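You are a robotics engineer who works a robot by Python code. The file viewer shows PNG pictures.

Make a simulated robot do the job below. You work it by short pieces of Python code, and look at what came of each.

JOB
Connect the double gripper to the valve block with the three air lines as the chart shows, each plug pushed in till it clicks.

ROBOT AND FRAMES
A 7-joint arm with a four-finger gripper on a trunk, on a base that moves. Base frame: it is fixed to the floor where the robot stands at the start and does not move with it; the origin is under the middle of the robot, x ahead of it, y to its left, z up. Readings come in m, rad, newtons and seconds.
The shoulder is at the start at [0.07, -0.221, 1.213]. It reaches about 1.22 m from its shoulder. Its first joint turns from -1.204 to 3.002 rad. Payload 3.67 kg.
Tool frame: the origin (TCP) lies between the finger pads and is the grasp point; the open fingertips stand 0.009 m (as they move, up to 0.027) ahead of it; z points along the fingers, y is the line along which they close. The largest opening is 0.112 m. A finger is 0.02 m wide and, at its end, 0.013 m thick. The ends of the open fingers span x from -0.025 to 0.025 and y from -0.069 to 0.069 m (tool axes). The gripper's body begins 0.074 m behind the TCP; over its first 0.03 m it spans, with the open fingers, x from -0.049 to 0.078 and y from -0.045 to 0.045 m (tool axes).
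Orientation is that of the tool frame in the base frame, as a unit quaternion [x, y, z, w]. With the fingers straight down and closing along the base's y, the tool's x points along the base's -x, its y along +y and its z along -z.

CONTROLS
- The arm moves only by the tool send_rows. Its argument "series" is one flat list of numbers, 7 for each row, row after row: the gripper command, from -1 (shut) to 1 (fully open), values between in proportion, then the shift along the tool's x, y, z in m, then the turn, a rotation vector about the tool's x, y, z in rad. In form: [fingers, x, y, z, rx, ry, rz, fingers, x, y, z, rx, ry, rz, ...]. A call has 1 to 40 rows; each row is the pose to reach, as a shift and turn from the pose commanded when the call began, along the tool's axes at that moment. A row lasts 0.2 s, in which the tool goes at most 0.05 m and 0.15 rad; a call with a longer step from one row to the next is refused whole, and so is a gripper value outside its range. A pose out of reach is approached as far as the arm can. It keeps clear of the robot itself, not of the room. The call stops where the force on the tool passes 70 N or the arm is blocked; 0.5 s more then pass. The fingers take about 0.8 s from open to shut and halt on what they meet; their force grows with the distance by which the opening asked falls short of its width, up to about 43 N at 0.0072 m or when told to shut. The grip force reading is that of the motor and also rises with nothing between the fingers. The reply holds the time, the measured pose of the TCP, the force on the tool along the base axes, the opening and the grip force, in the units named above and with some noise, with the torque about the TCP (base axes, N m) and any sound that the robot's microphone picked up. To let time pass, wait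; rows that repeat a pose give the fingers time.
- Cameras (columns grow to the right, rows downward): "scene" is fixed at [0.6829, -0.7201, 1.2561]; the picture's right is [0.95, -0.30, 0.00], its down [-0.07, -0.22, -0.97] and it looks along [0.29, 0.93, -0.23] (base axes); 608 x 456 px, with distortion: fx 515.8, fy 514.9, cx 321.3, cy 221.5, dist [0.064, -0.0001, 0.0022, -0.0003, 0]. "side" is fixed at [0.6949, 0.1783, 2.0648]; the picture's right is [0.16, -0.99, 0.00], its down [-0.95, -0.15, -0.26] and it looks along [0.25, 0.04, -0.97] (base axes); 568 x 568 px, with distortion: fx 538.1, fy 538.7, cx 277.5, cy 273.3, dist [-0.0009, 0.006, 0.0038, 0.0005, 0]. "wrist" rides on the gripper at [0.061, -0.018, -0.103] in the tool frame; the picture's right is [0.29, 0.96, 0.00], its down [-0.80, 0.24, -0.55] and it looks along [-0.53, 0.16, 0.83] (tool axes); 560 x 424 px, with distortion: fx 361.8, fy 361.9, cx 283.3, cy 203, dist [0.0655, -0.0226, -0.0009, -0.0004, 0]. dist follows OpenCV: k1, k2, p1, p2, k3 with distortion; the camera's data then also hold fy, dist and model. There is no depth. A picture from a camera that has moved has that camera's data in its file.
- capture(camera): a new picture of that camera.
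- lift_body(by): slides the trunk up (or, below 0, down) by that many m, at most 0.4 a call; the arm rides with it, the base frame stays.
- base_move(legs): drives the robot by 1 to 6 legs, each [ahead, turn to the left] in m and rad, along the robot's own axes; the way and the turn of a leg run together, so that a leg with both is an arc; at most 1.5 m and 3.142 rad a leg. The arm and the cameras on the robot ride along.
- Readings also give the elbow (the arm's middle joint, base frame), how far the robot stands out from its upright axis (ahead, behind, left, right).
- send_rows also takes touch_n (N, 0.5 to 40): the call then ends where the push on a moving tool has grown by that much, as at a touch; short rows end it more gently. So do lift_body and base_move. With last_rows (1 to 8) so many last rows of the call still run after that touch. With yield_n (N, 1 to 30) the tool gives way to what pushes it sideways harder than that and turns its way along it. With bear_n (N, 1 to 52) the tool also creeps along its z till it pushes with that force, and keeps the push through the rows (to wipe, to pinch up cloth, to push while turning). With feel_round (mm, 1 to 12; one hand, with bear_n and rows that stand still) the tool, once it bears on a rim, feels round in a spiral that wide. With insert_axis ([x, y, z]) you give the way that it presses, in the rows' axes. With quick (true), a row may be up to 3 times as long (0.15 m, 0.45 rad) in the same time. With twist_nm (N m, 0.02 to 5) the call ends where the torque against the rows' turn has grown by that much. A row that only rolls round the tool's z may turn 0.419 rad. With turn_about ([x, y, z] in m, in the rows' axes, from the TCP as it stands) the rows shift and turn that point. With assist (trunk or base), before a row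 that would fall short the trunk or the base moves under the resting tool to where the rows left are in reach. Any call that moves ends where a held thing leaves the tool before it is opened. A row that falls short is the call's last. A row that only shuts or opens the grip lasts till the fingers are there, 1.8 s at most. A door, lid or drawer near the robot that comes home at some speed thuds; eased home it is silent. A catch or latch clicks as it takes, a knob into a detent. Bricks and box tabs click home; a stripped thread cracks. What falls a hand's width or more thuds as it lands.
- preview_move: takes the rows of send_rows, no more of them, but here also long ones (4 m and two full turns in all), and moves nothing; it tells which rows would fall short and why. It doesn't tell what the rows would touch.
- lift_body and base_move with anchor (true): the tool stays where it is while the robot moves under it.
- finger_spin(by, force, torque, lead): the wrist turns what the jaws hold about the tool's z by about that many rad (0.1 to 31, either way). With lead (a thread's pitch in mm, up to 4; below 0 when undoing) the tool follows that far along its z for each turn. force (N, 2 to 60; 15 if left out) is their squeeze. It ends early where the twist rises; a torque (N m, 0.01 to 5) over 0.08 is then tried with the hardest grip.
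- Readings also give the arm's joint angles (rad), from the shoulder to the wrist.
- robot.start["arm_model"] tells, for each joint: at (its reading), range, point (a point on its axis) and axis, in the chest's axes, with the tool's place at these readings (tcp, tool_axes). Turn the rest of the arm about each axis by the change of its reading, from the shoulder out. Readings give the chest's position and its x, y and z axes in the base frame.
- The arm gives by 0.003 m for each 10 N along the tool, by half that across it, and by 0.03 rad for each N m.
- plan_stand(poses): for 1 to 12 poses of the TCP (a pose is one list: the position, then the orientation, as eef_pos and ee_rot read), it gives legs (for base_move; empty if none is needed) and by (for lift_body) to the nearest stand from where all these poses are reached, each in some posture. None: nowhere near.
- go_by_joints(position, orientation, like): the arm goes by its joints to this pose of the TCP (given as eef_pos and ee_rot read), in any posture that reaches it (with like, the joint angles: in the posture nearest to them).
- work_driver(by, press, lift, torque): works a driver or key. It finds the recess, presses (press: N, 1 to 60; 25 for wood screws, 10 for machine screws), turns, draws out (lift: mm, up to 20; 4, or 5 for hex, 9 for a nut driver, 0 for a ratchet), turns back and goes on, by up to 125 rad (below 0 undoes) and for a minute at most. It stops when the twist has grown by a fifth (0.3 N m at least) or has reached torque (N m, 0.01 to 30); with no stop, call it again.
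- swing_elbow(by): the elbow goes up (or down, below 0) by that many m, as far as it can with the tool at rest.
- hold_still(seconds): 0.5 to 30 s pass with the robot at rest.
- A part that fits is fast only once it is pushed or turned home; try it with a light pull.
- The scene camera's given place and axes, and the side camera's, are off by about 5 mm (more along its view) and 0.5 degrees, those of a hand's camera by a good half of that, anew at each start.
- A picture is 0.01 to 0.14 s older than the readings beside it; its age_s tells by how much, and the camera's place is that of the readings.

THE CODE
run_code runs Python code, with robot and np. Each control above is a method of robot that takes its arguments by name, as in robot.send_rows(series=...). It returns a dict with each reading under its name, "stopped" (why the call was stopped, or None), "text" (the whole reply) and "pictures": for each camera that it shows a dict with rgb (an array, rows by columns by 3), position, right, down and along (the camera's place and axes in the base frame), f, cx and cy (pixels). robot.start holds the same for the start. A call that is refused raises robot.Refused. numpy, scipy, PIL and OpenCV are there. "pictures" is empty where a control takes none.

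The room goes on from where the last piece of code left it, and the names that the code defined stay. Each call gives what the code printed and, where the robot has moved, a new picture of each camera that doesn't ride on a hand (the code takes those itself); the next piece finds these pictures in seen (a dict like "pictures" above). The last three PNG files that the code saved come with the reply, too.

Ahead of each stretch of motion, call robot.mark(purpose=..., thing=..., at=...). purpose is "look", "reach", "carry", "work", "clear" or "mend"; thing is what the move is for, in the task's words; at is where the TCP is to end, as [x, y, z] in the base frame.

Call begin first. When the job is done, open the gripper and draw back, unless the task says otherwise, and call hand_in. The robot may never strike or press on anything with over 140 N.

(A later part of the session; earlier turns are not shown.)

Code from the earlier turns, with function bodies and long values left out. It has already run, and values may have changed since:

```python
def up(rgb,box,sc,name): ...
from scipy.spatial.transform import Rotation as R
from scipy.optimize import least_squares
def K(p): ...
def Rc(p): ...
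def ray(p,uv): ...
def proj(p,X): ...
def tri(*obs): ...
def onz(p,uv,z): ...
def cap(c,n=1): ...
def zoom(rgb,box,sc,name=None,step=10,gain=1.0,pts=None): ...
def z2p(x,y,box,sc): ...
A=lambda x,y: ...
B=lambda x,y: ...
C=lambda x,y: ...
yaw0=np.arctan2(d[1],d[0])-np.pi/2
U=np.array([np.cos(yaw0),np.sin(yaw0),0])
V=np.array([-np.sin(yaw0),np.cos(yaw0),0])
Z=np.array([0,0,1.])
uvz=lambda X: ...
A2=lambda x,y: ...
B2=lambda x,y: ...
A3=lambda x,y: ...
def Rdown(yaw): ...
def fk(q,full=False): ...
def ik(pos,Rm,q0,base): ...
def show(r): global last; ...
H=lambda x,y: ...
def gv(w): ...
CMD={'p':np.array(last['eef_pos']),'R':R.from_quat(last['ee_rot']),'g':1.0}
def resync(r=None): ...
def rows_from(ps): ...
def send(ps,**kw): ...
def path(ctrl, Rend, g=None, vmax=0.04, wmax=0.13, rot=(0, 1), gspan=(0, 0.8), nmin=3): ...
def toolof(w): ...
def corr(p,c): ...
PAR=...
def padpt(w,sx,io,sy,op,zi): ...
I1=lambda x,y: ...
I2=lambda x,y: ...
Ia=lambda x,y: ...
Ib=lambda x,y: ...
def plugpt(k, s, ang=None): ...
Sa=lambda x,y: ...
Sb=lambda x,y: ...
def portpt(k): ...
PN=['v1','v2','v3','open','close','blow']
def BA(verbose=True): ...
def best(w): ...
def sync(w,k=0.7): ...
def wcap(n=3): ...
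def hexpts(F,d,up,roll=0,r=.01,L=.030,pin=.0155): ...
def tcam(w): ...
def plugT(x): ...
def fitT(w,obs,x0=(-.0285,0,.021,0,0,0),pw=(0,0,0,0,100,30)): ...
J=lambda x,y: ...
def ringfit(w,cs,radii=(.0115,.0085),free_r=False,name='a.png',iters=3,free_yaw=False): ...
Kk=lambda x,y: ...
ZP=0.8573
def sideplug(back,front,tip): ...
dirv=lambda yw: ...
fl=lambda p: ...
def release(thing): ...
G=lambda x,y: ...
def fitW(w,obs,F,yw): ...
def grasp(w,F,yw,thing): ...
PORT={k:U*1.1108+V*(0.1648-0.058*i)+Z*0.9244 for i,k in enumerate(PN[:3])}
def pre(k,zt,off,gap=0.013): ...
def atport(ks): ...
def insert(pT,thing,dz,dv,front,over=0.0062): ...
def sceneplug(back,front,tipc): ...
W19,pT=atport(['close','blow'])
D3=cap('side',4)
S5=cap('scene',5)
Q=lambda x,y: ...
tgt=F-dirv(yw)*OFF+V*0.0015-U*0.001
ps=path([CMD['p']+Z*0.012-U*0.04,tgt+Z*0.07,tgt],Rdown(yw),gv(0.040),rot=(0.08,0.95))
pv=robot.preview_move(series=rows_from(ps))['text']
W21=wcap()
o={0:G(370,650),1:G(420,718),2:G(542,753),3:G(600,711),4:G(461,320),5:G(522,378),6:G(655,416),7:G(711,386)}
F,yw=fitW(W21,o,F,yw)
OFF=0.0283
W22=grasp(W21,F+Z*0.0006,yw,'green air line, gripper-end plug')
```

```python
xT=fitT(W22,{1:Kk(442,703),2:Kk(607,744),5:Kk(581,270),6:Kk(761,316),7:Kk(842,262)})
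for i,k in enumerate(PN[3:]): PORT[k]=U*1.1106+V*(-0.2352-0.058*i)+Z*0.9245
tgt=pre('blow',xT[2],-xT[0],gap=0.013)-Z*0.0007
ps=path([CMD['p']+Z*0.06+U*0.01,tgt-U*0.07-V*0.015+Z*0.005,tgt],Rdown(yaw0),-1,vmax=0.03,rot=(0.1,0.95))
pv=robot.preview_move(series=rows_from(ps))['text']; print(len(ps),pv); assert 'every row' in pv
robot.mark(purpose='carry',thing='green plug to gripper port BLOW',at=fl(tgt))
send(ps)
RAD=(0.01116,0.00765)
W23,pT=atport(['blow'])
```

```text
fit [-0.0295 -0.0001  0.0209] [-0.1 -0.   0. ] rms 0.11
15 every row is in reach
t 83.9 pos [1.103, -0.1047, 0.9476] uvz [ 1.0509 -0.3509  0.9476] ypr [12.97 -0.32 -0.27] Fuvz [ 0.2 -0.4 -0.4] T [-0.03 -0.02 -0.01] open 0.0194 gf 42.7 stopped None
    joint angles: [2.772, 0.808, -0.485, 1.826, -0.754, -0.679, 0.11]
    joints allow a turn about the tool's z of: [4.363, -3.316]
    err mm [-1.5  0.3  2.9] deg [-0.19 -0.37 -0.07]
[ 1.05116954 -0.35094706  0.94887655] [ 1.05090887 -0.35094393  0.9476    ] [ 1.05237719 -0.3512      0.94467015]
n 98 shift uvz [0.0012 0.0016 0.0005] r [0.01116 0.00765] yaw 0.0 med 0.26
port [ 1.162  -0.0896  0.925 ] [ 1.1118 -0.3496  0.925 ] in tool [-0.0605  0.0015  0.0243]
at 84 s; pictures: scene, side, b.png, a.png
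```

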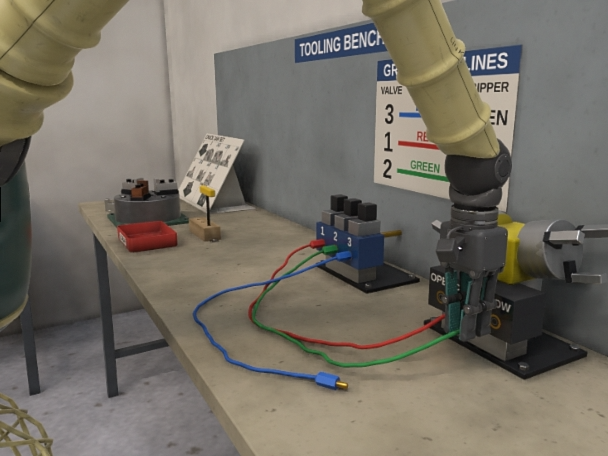

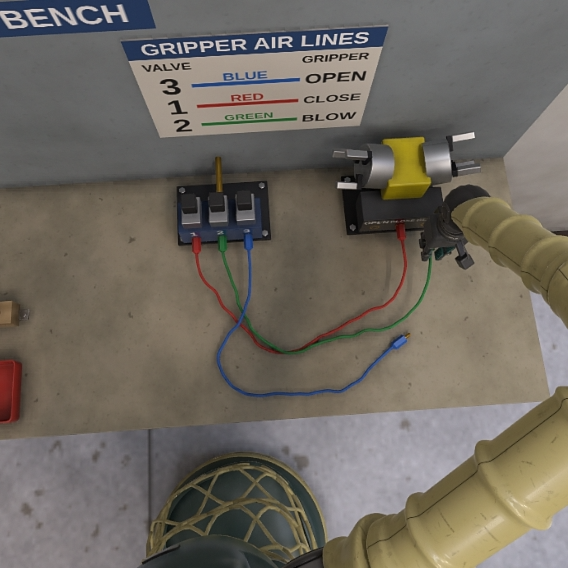

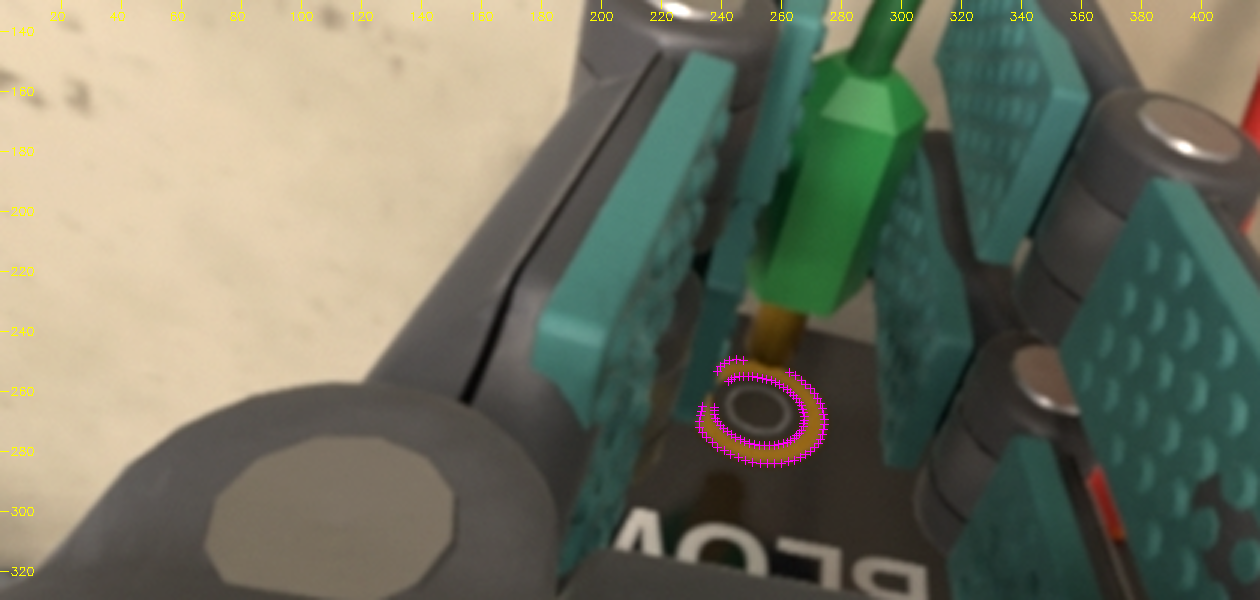

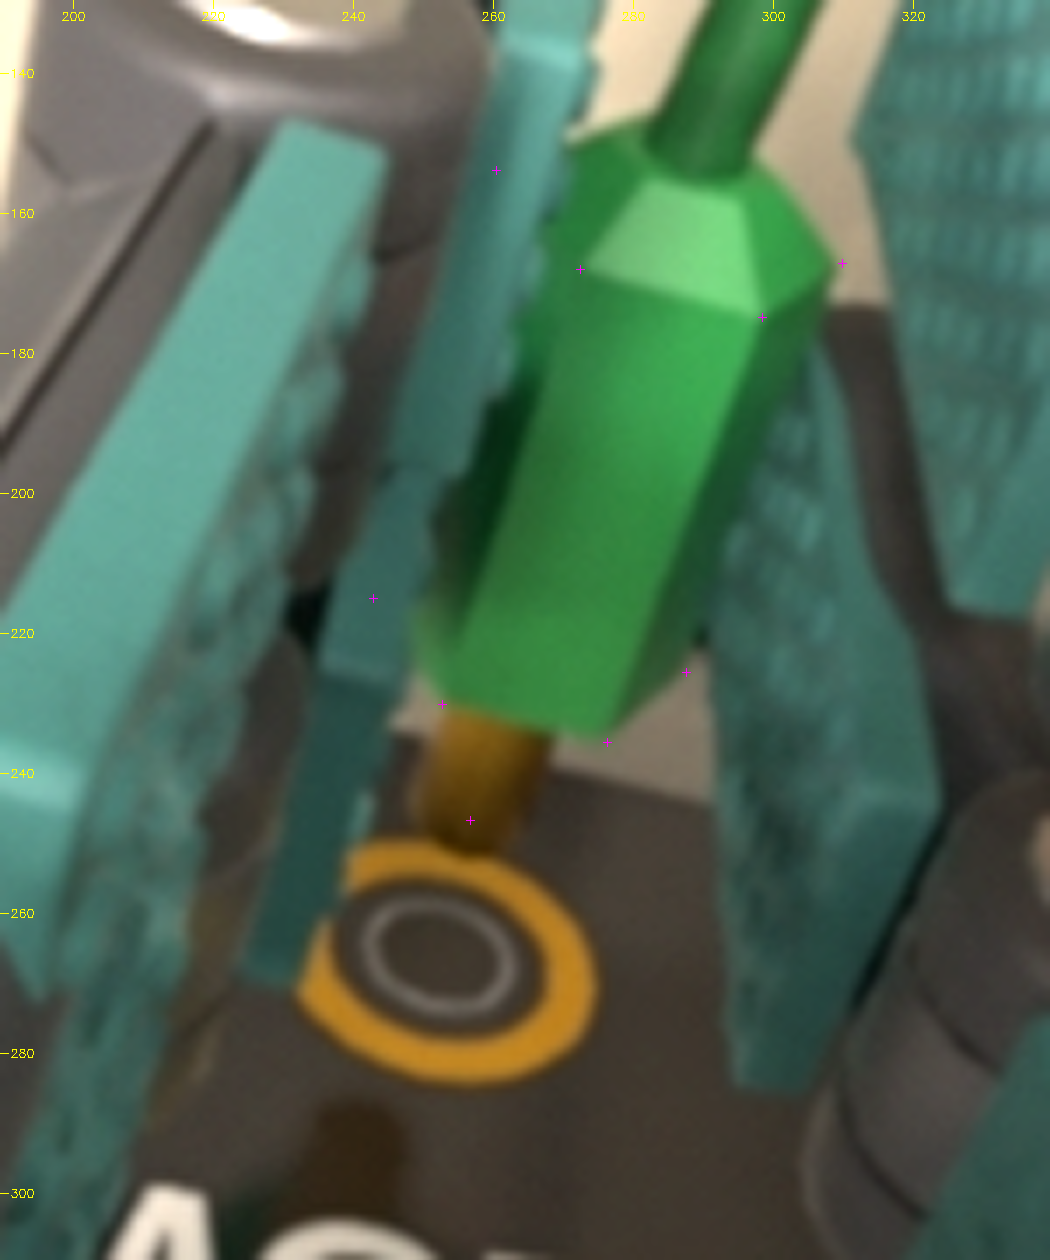

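```python
tgt=CMD['p']-Z*0.0027+V*0.0014+U*0.010
robot.mark(purpose='carry',thing='green plug to gripper port BLOW',at=fl(tgt))
send([(-1,CMD['p']+(tgt-CMD['p'])*s,CMD['R']) for s in (.5,1)])
W24,pT=atport(['blow'])
```

```text
t 84.8 pos [1.1105, -0.1022, 0.9438] uvz [ 1.0588 -0.3502  0.9438] ypr [12.86 -0.2  -0.25] Fuvz [-0.6  0.4  0. ] T [0.03 0.02 0.  ] open 0.0194 gf 42.9 stopped None
    joint angles: [2.756, 0.824, -0.459, 1.803, -0.77, -0.695, 0.122]
    joints allow a turn about the tool's z of: [4.363, -3.316]
    err mm [-3.6 -0.4  1.8] deg [-0.2  -0.25 -0.19]
[ 1.05953803 -0.35169457  0.94449293] [ 1.05877959 -0.35020117  0.9438    ] [ 1.06237719 -0.3498      0.94197015]
n 62 shift uvz [-0.0005  0.0001  0.0009] r [0.01116 0.00765] yaw 0.0 med 0.32
port [ 1.1607 -0.0915  0.9254] [ 1.1101 -0.3511  0.9254] in tool [-0.0505  0.0008  0.0194]
at 85 s; pictures: scene, side, b.png, a.png
```

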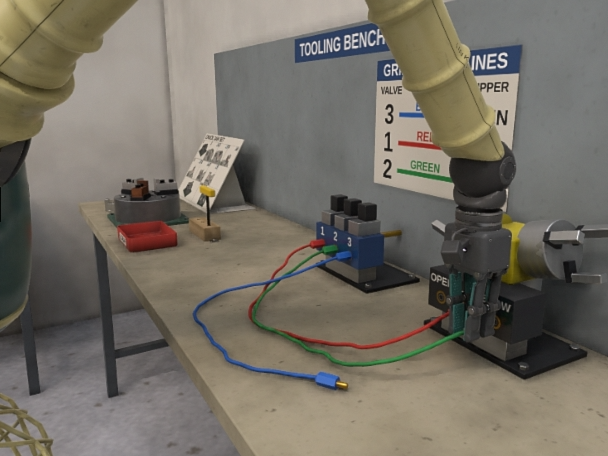

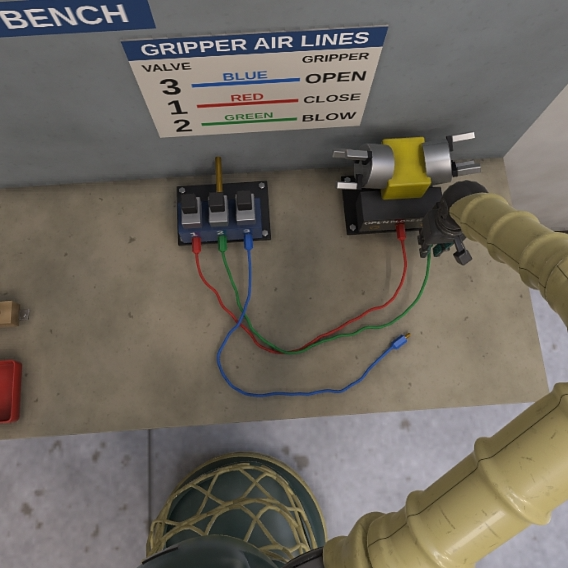

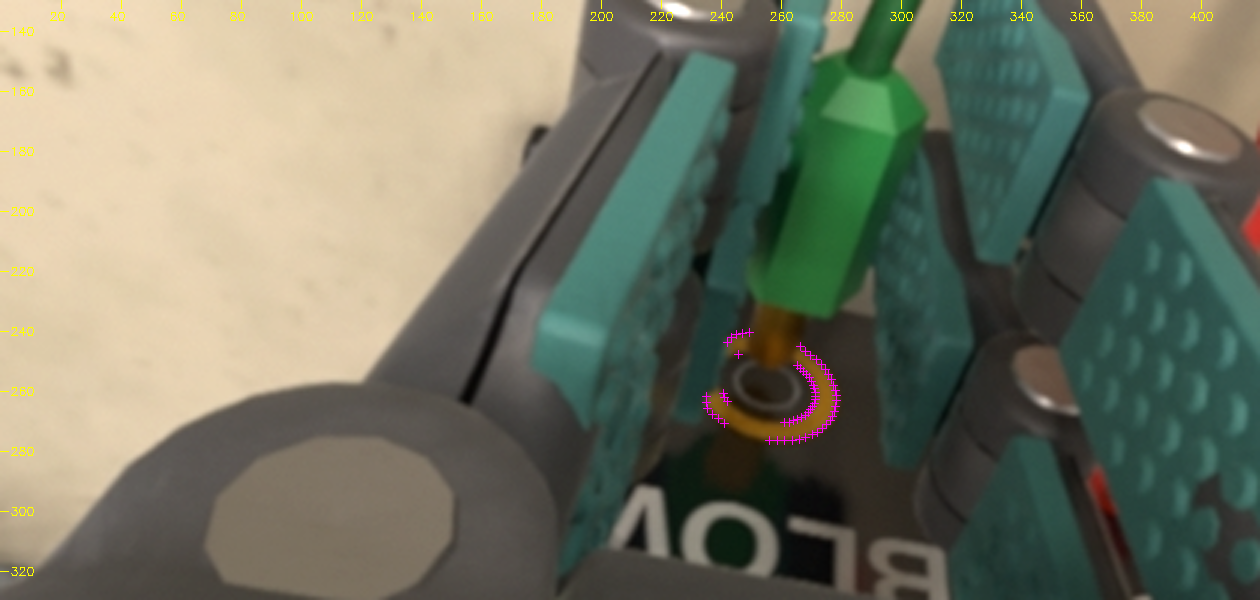

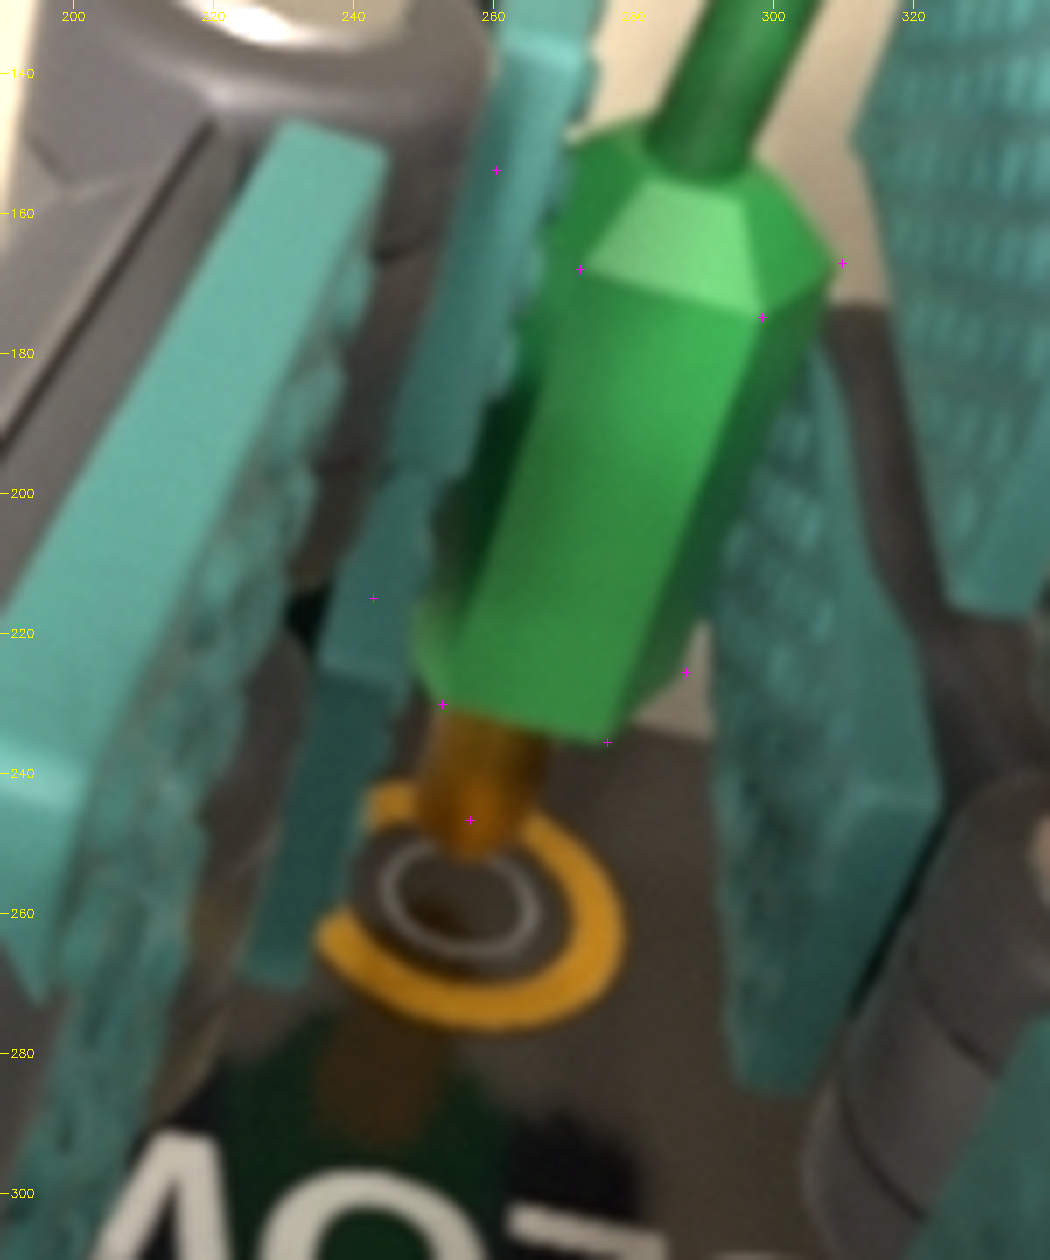

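```python
W25=insert(pT,'green plug in gripper port BLOW',0.0011,0.0006,0.0293)
D4=cap('side',4); zoom(D4['rgb'],(355,290,455,370),10,'b.png',gain=1.4)
```

```text
t 87.3 pos [1.1318, -0.0972, 0.9459] uvz [ 1.0807 -0.3501  0.9459] ypr [12.86  0.38 -0.3 ] Fuvz [-19.8  -0.5   1.4] T [-0.04  0.22  0.  ] open 0.0194 gf 43.1 stopped None
    joint angles: [2.705, 0.829, -0.407, 1.744, -0.747, -0.735, 0.11]
    joints allow a turn about the tool's z of: [4.189, -3.316]
    heard: snap
    err mm [-9.1 -0.9  2.8] deg [-0.38  0.3  -0.19]
t 88.1 pos [1.1315, -0.0973, 0.9455] uvz [ 1.0803 -0.3502  0.9455] ypr [12.86 -0.23 -0.03] Fuvz [ 6.3 -2.5 -2.1] T [-0.07 -0.07 -0.09] open 0.0194 gf 42.7 stopped None
    joint angles: [2.721, 0.827, -0.421, 1.758, -0.747, -0.717, 0.11]
    joints allow a turn about the tool's z of: [4.363, -3.316]
    err mm [ 1.6 -1.   2.4] deg [ 0.03 -0.23 -0.19]
True [ 1.08104592 -0.34896836  0.94474562] [ 1.08034366 -0.35016728  0.9455    ] [ 1.07874815 -0.3492      0.94307015]
at 88 s; pictures: scene, side, a.png, b.png
```

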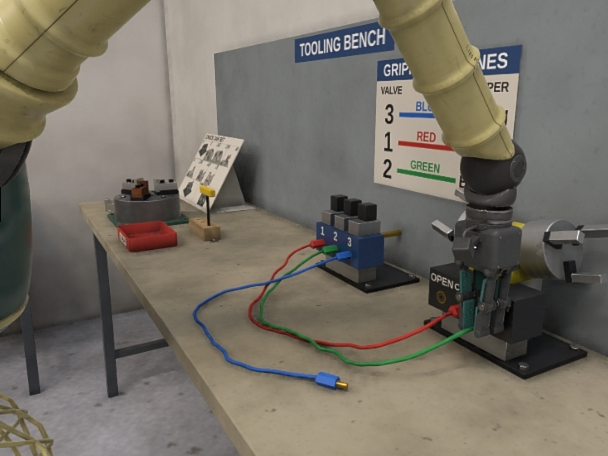

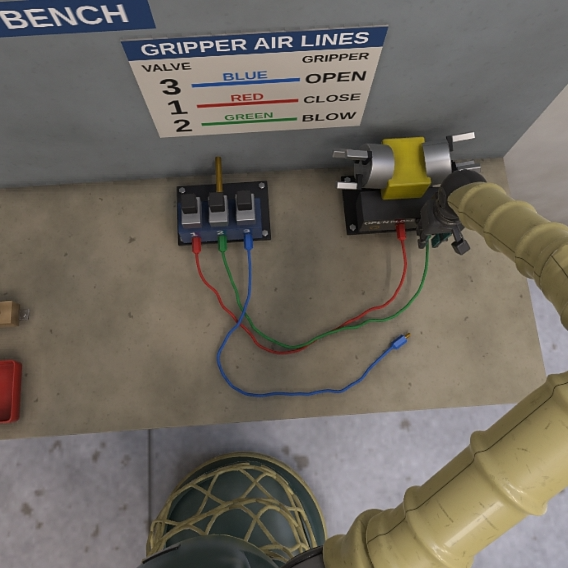

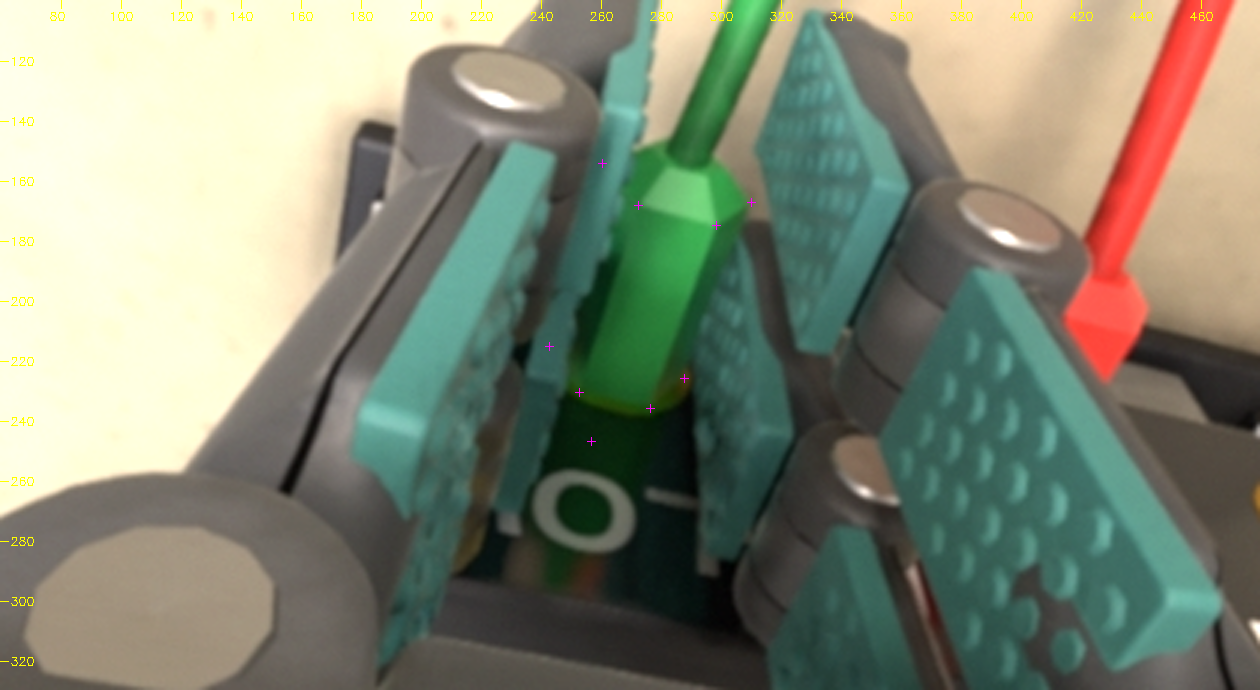

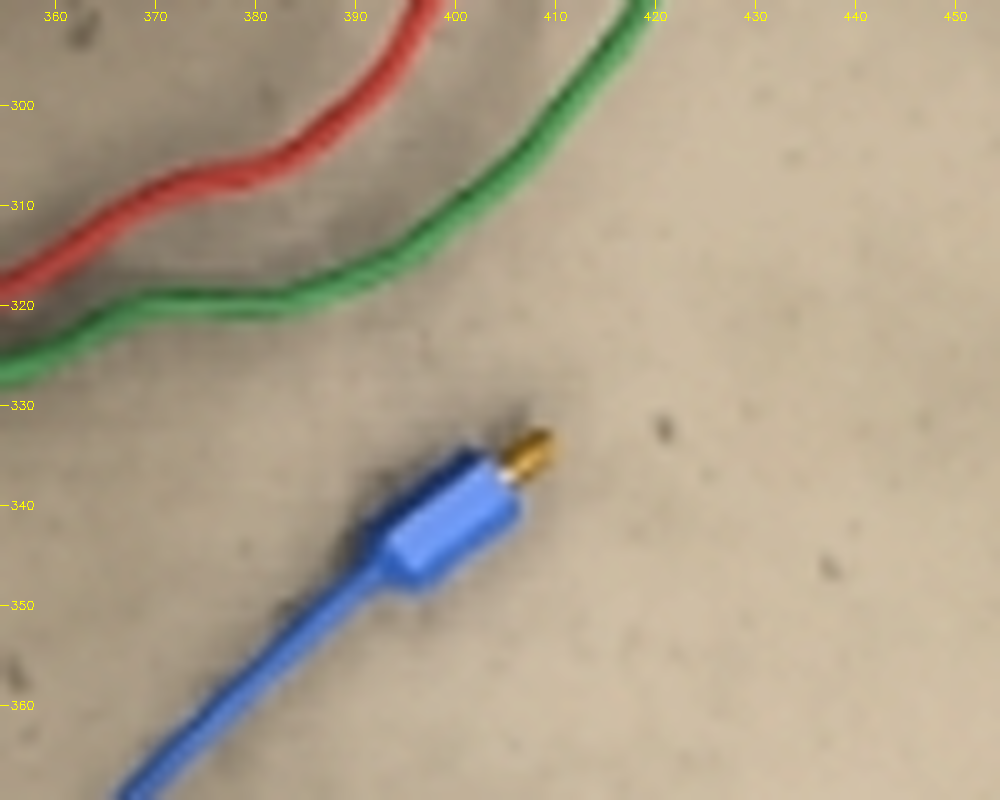

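```python
F,yw=sideplug(Q(380,568),Q(498,477),Q(553,437))
release('green plug in gripper port BLOW')
F=F+np.array([-0.002,0.0025,0])
tgt=F-dirv(yw)*OFF; tgt[2]=0.908
ps=path([CMD['p']+Z*0.015-U*0.05,tgt+Z*0.08,tgt],Rdown(yw),gv(0.040),rot=(0.08,0.95))
pv=robot.preview_move(series=rows_from(ps))['text']; print(pv); assert 'every row' in pv
robot.mark(purpose='reach',thing='blue air line, gripper-end plug',at=fl(tgt))
send(ps)
W26=wcap(); print(uvz(toolof(W26)[0]),uvz(W26['tp']),uvz(CMD['p']))
zoom(W26['rgb'],(190,70,360,240),6,'a.png',step=20,gain=1.3,pts=proj(corr(W26,PAR['w']),hexpts(F,dirv(yw),Z)))
zoom(W26['rgb'],(0,0,560,424),2,'b.png',step=50)
```

```text
plug [ 0.9111 -0.0849  0.8573] [ 0.8685 -0.2884  0.8573] -45.0
t 90.7 pos [1.1202, -0.0981, 0.9749] uvz [ 1.0692 -0.3484  0.9749] ypr [12.63 -0.24  0.09] Fuvz [ 0.1 -0.8 -0.2] T [-0.02  0.    0.01] open 0.0356 gf 0.2 stopped None
    joint angles: [2.786, 0.799, -0.456, 1.787, -0.728, -0.742, 0.099]
    joints allow a turn about the tool's z of: [4.363, -3.316]
    err mm [-2.6  0.8  3.8] deg [ 0.14 -0.21 -0.41]
every row is in reach
t 93.4 pos [0.8869, -0.0603, 0.9091] uvz [ 0.8504 -0.2589  0.9091] ypr [-45.03   0.     0.  ] Fuvz [ 0.3  0.8 -1. ] T [ 0.   -0.03  0.  ] open 0.039 gf 0.0 stopped None
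    joint angles: [2.69, 0.494, -0.705, 2.344, -0.278, -0.147, 0.761]
    joints allow a turn about the tool's z of: [3.665, -4.712]
    err mm [-1.7  2.6  1.1] deg [ 0.    0.   -0.05]
[ 0.84972224 -0.2606431   0.91136201] [ 0.85040587 -0.25891612  0.9091    ] [ 0.85209738 -0.26146913  0.908     ]
at 93 s; pictures: scene, side, a.png, b.png
```

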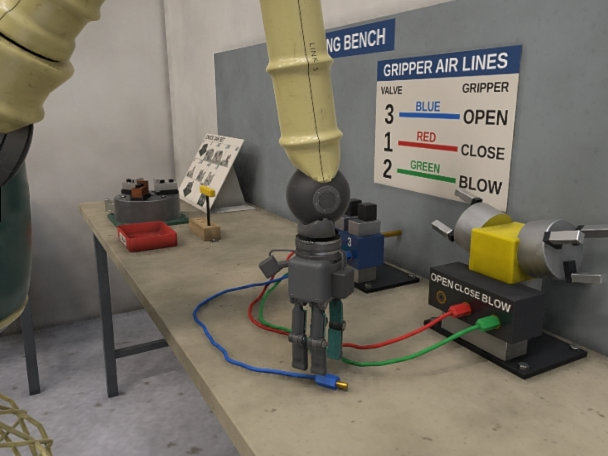

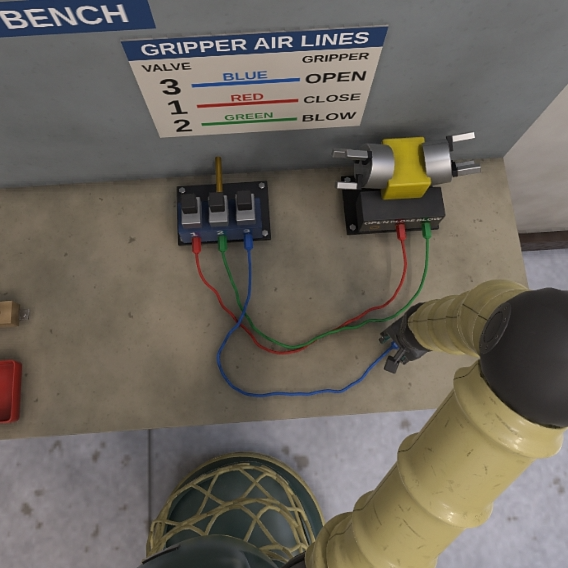

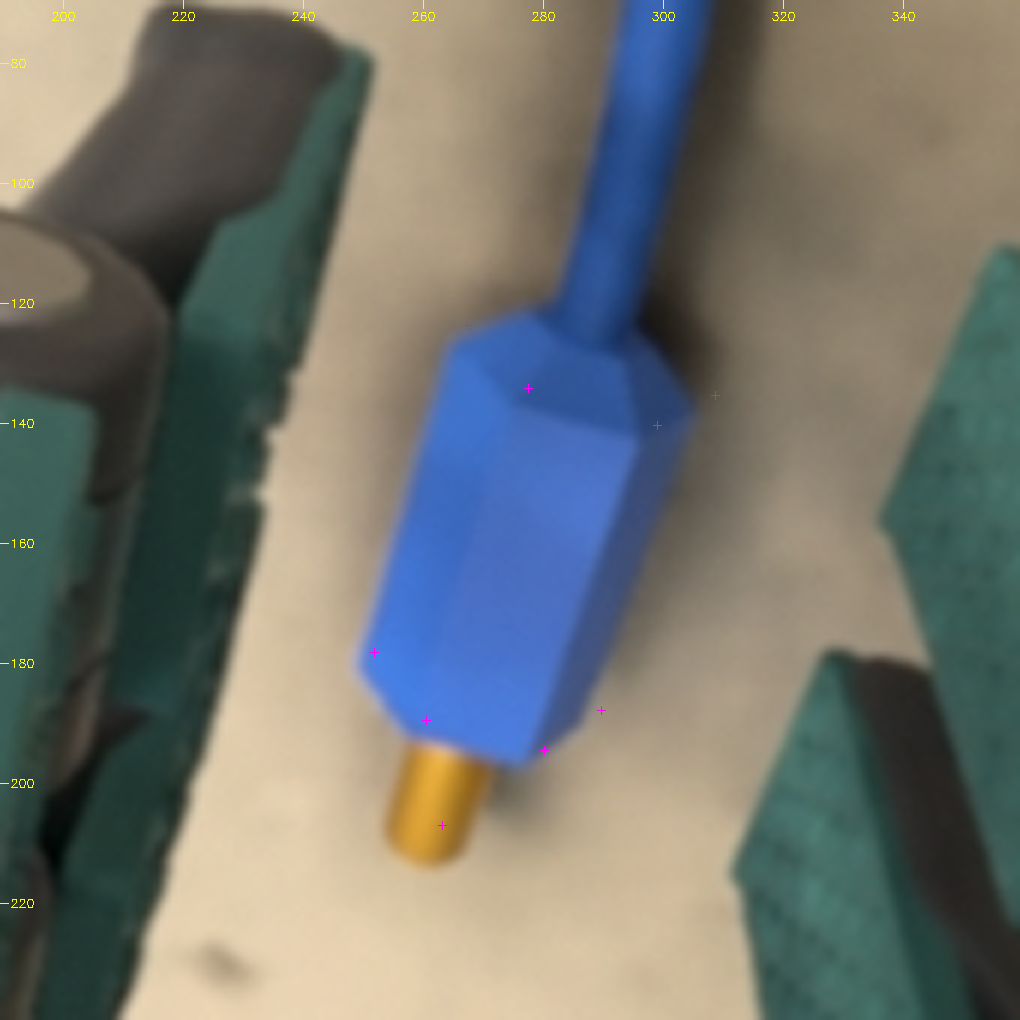

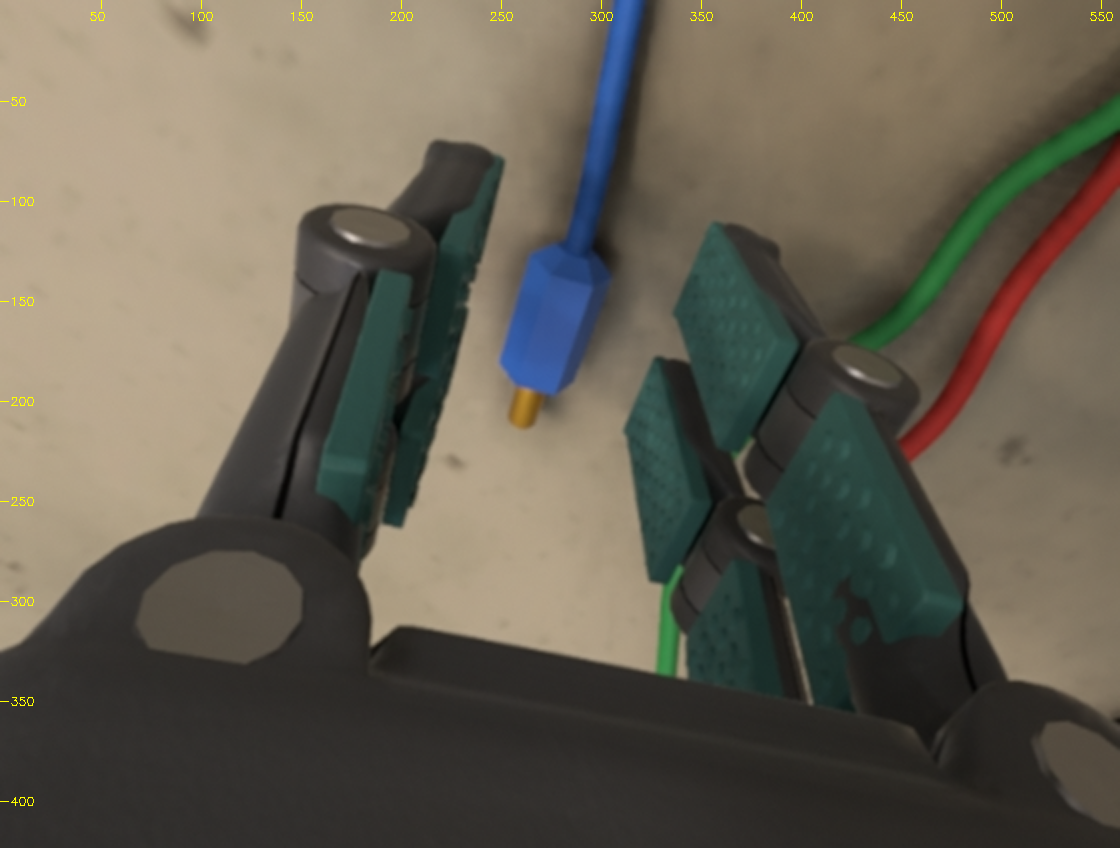

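```python
o={0:G(355,666),1:G(404,734),2:G(522,768),3:G(578,727),4:G(447,345),5:G(508,403),6:G(638,442),7:G(697,411)}
F,yw=fitW(W26,o,F,yw); fitT(W26,o,x0=(-.028,0,.05,0,0,0))
assert abs(F[2]-ZP)<0.002
sync(W26,0.8)
W27=grasp(W26,F+Z*0.0004,yw,'blue air line, gripper-end plug')
```

```text
plug [ 0.9097 -0.0848  0.8574] [-45.5  -0.3] rms 0.6
fit [-0.0315  0.0001  0.0531] [ 0.5 -0.1 -0.1] rms 0.24
target [ 0.89023092 -0.06380241  0.87690583] [ 0.85286035 -0.26307994  0.87690583]
t 95.6 pos [0.8897, -0.0658, 0.877] uvz [ 0.8519 -0.2649  0.877 ] ypr [-45.65   0.15   0.06] Fuvz [-0.6  0.2  1.5] T [-0.01  0.05  0.  ] open 0.0196 gf 42.8 stopped None
    mean force: [-0.32, -0.1, 1.0]
    joint angles: [2.615, 0.538, -0.682, 2.318, -0.271, -0.096, 0.759]
    joints allow a turn about the tool's z of: [3.84, -4.712]
    err mm [-1.  -1.8  0.1] deg [ 0.15  0.06 -0.15]
[ 0.85082886 -0.26446209  0.87728186] [ 0.85189228 -0.26490616  0.877     ] [ 0.85286035 -0.26307994  0.87690583]
at 96 s; pictures: scene, side, a.png
```

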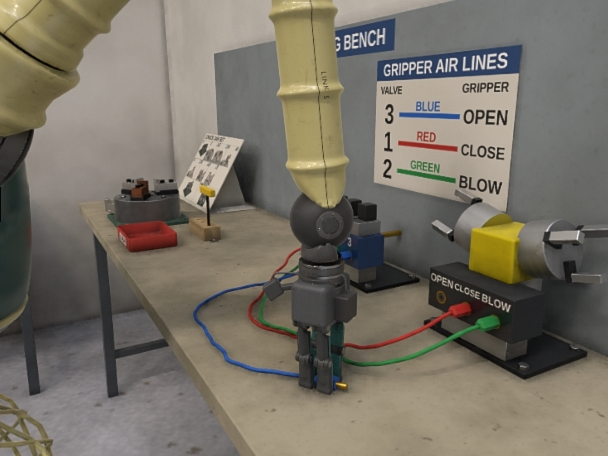

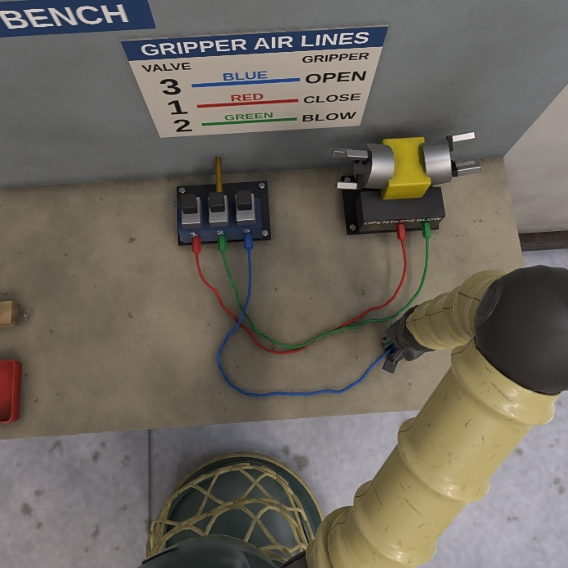

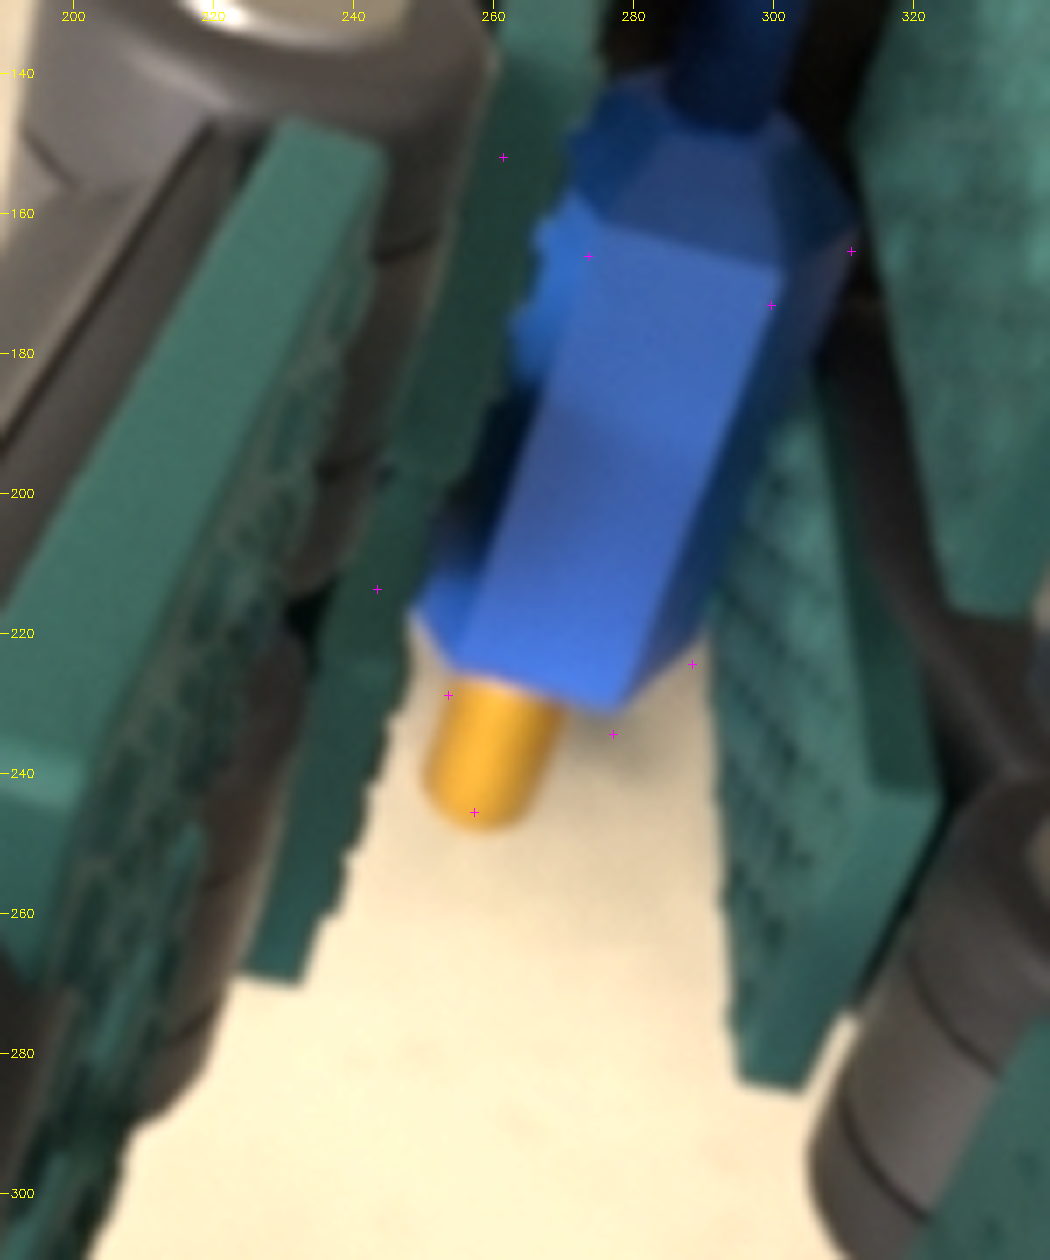

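```python
xT=fitT(W27,{1:Kk(451,670),2:Kk(619,712),5:Kk(598,220),6:Kk(783,269),7:Kk(861,217)})
c=tcam(W27)
def mirror(a,b):
    s=least_squares(lambda x:np.r_[proj(c,[x[0],-x[1],x[2]])[0]-a,proj(c,x)[0]-b],[.027,.02,-.02]); return s.x.round(4),s.fun.round(2)
print(mirror(J(318,307),J(986,497)), mirror(J(172,264),J(1110,524)), mirror(H(318,215),H(908,380)))
```

```text
fit [-0.0257 -0.0005  0.0192] [ 0.2 -0.1  0.3] rms 0.13
(array([ 0.0259,  0.0223, -0.0214]), array([-0.17,  0.61,  0.18, -0.66])) (array([ 0.0261,  0.0311, -0.0212]), array([-0.01,  0.03,  0.01, -0.03])) (array([ 0.0259,  0.0388, -0.0218]), array([-0.12,  0.41,  0.13, -0.48]))
at 96 s; pictures: none, as the robot has not moved
```

```python
Rl=R.from_rotvec(V*np.radians(-1.5))*Rdown(yaw0+np.radians(0.2))
PORT['open']=U*1.1106+V*(-0.2345)+Z*0.9247
tgt=PORT['open']-U*0.012-Rl.apply([-0.026-0.0157,0,0.0195])-Z*0.0003
ps=path([CMD['p']+Z*0.09,tgt-U*0.09+V*0.01+Z*0.015,tgt],Rl,-1,vmax=0.03,rot=(0.1,0.9))
pv=robot.preview_move(series=rows_from(ps))['text']; print(len(ps),pv); assert 'every row' in pv
robot.mark(purpose='carry',thing='blue plug to gripper port OPEN',at=fl(tgt))
send(ps)
W28,pT=atport(['open'])
tp,tR=toolof(W28); print('tip to port',uvz(tR.apply(pT-np.array([-0.0417,-0.0002,0.0195]))))
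```

```text
14 every row is in reach
t 98.9 pos [1.081, 0.0088, 0.9425] uvz [ 1.0551 -0.2354  0.9425] ypr [13.1  -1.71 -0.2 ] Fuvz [-0.5  0.   0.9] T [ 0.01 -0.01 -0.01] open 0.0196 gf 43.4 stopped None
    joint angles: [2.641, 0.644, -0.361, 1.943, -0.668, -0.534, 0.236]
    joints allow a turn about the tool's z of: [4.189, -3.665]
    err mm [-1.3 -0.8 -0.3] deg [-0.14 -0.25 -0.15]
[ 1.05573481 -0.23470212  0.94295739] [ 1.05509331 -0.23540718  0.9425    ] [ 1.05640409 -0.23464556  0.94280175]
n 83 shift uvz [-0.0012  0.0002 -0.0002] r [0.01116 0.00765] yaw 0.0 med 0.19
port [1.1337 0.0221 0.9245] [ 1.1094 -0.2343  0.9245] in tool [-0.0531  0.0004  0.0201]
tip to port [ 0.01137754  0.00057025 -0.00027244]
at 99 s; pictures: scene, side, b.png, a.png
```

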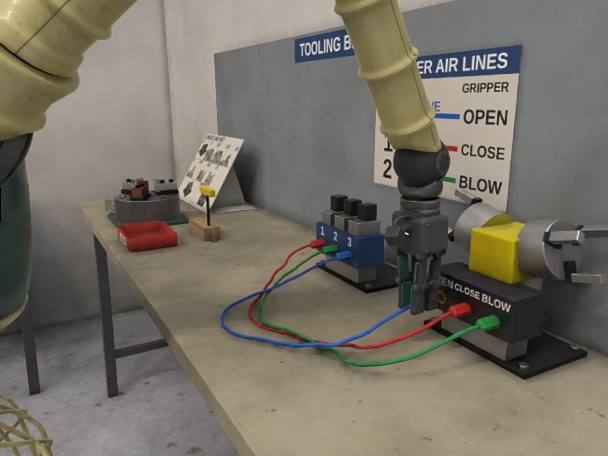

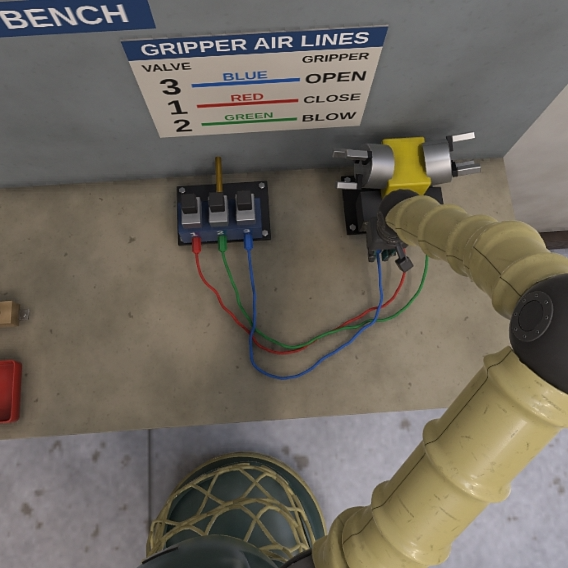

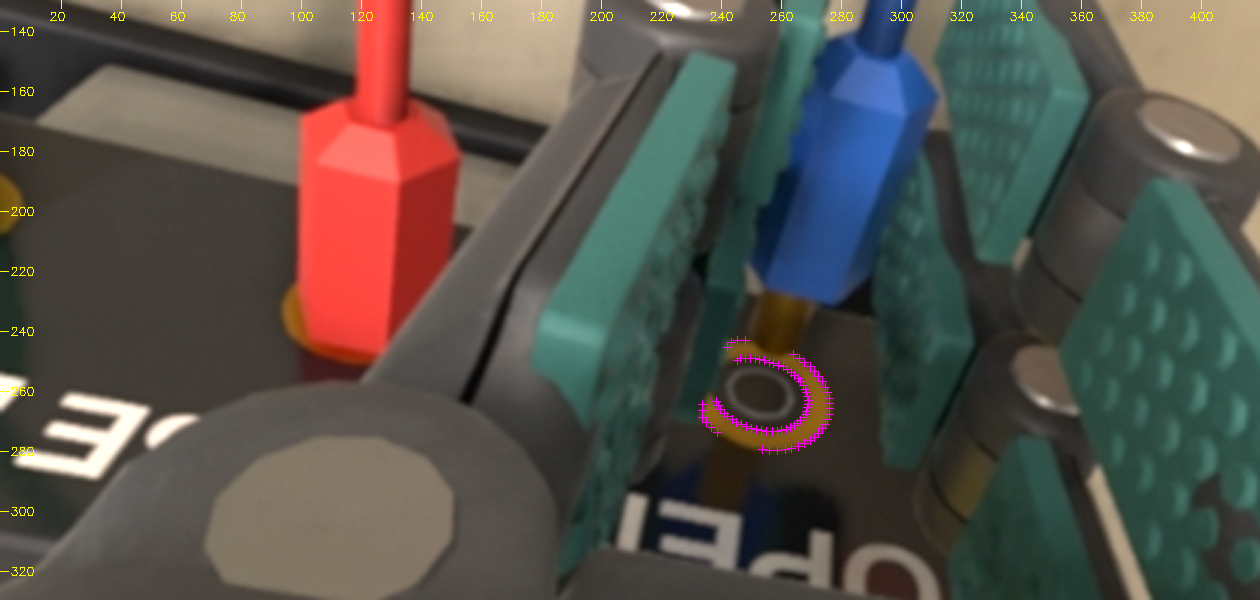

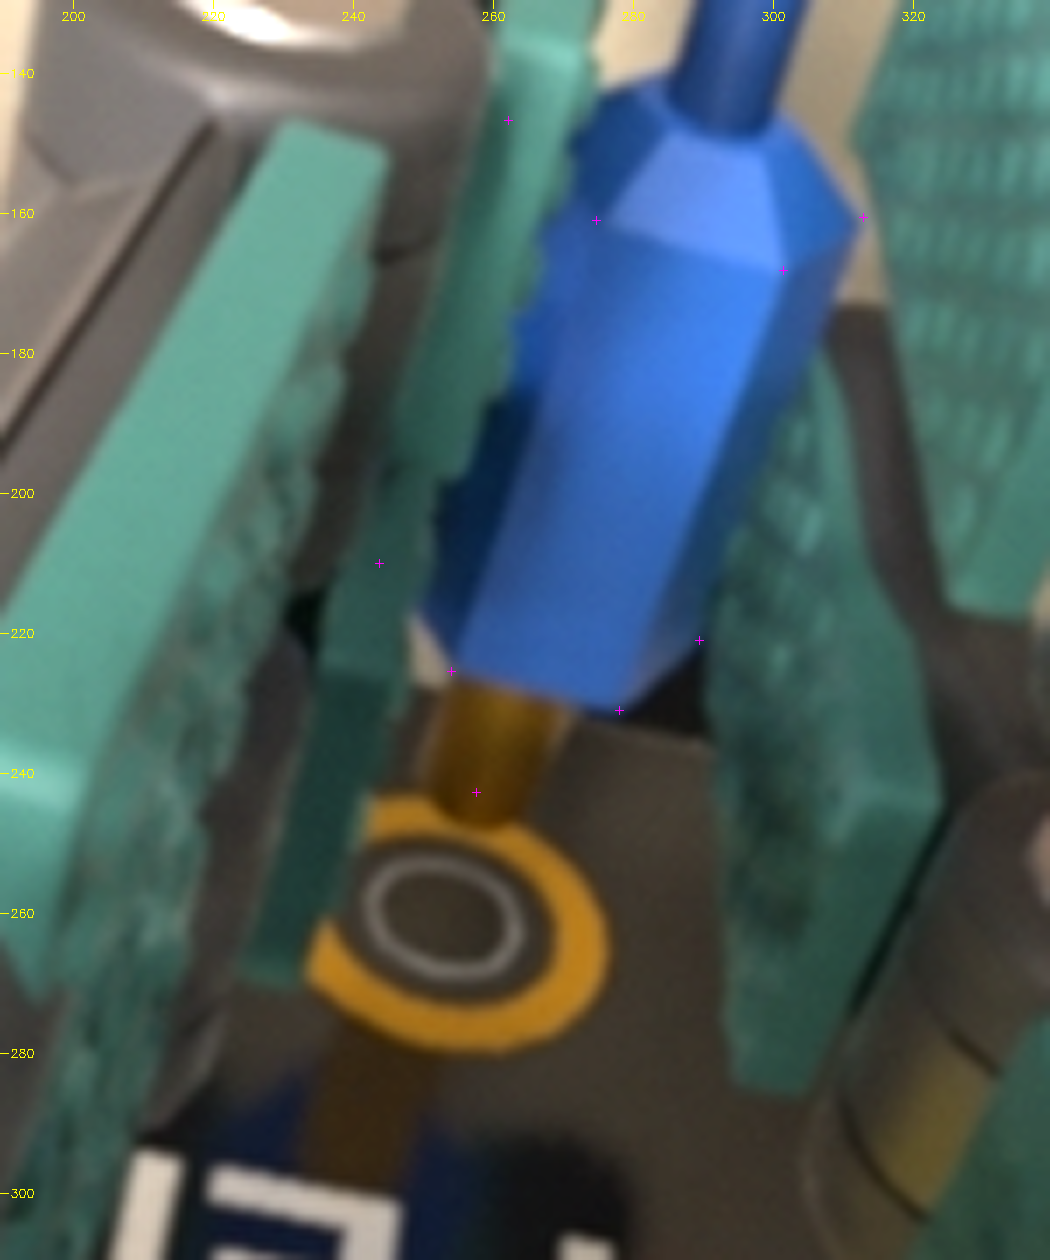

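```python
W29=insert(pT,'blue plug in gripper port OPEN',0.0,0.0005,0.0258,over=0.0065)
```

```text
t 101.3 pos [1.1083, 0.0155, 0.9426] uvz [ 1.0832 -0.235   0.9426] ypr [13.1  -0.92  0.01] Fuvz [-18.5   3.6   1.4] T [0.08 0.35 0.12] open 0.0196 gf 42.9 stopped None
    joint angles: [2.599, 0.66, -0.312, 1.862, -0.642, -0.595, 0.211]
    joints allow a turn about the tool's z of: [4.189, -3.665]
    heard: snap
    err mm [-7.  -0.9 -0.2] deg [-0.12  0.56 -0.15]
t 102.1 pos [1.108, 0.0154, 0.9422] uvz [ 1.0829 -0.2351  0.9422] ypr [13.1  -1.62  0.04] Fuvz [ 6.8  3.1 -2.3] T [ 0.08 -0.03  0.08] open 0.0196 gf 42.8 stopped None
    joint angles: [2.609, 0.654, -0.325, 1.878, -0.648, -0.572, 0.215]
    joints allow a turn about the tool's z of: [4.189, -3.665]
    err mm [ 2.4 -0.9 -0.6] deg [ 0.08 -0.11 -0.15]
True [ 1.08360354 -0.23645435  0.94251014] [ 1.08288625 -0.23507134  0.9422    ] [ 1.08046401 -0.23414556  0.94280175]
at 102 s; pictures: scene, side, a.png
```

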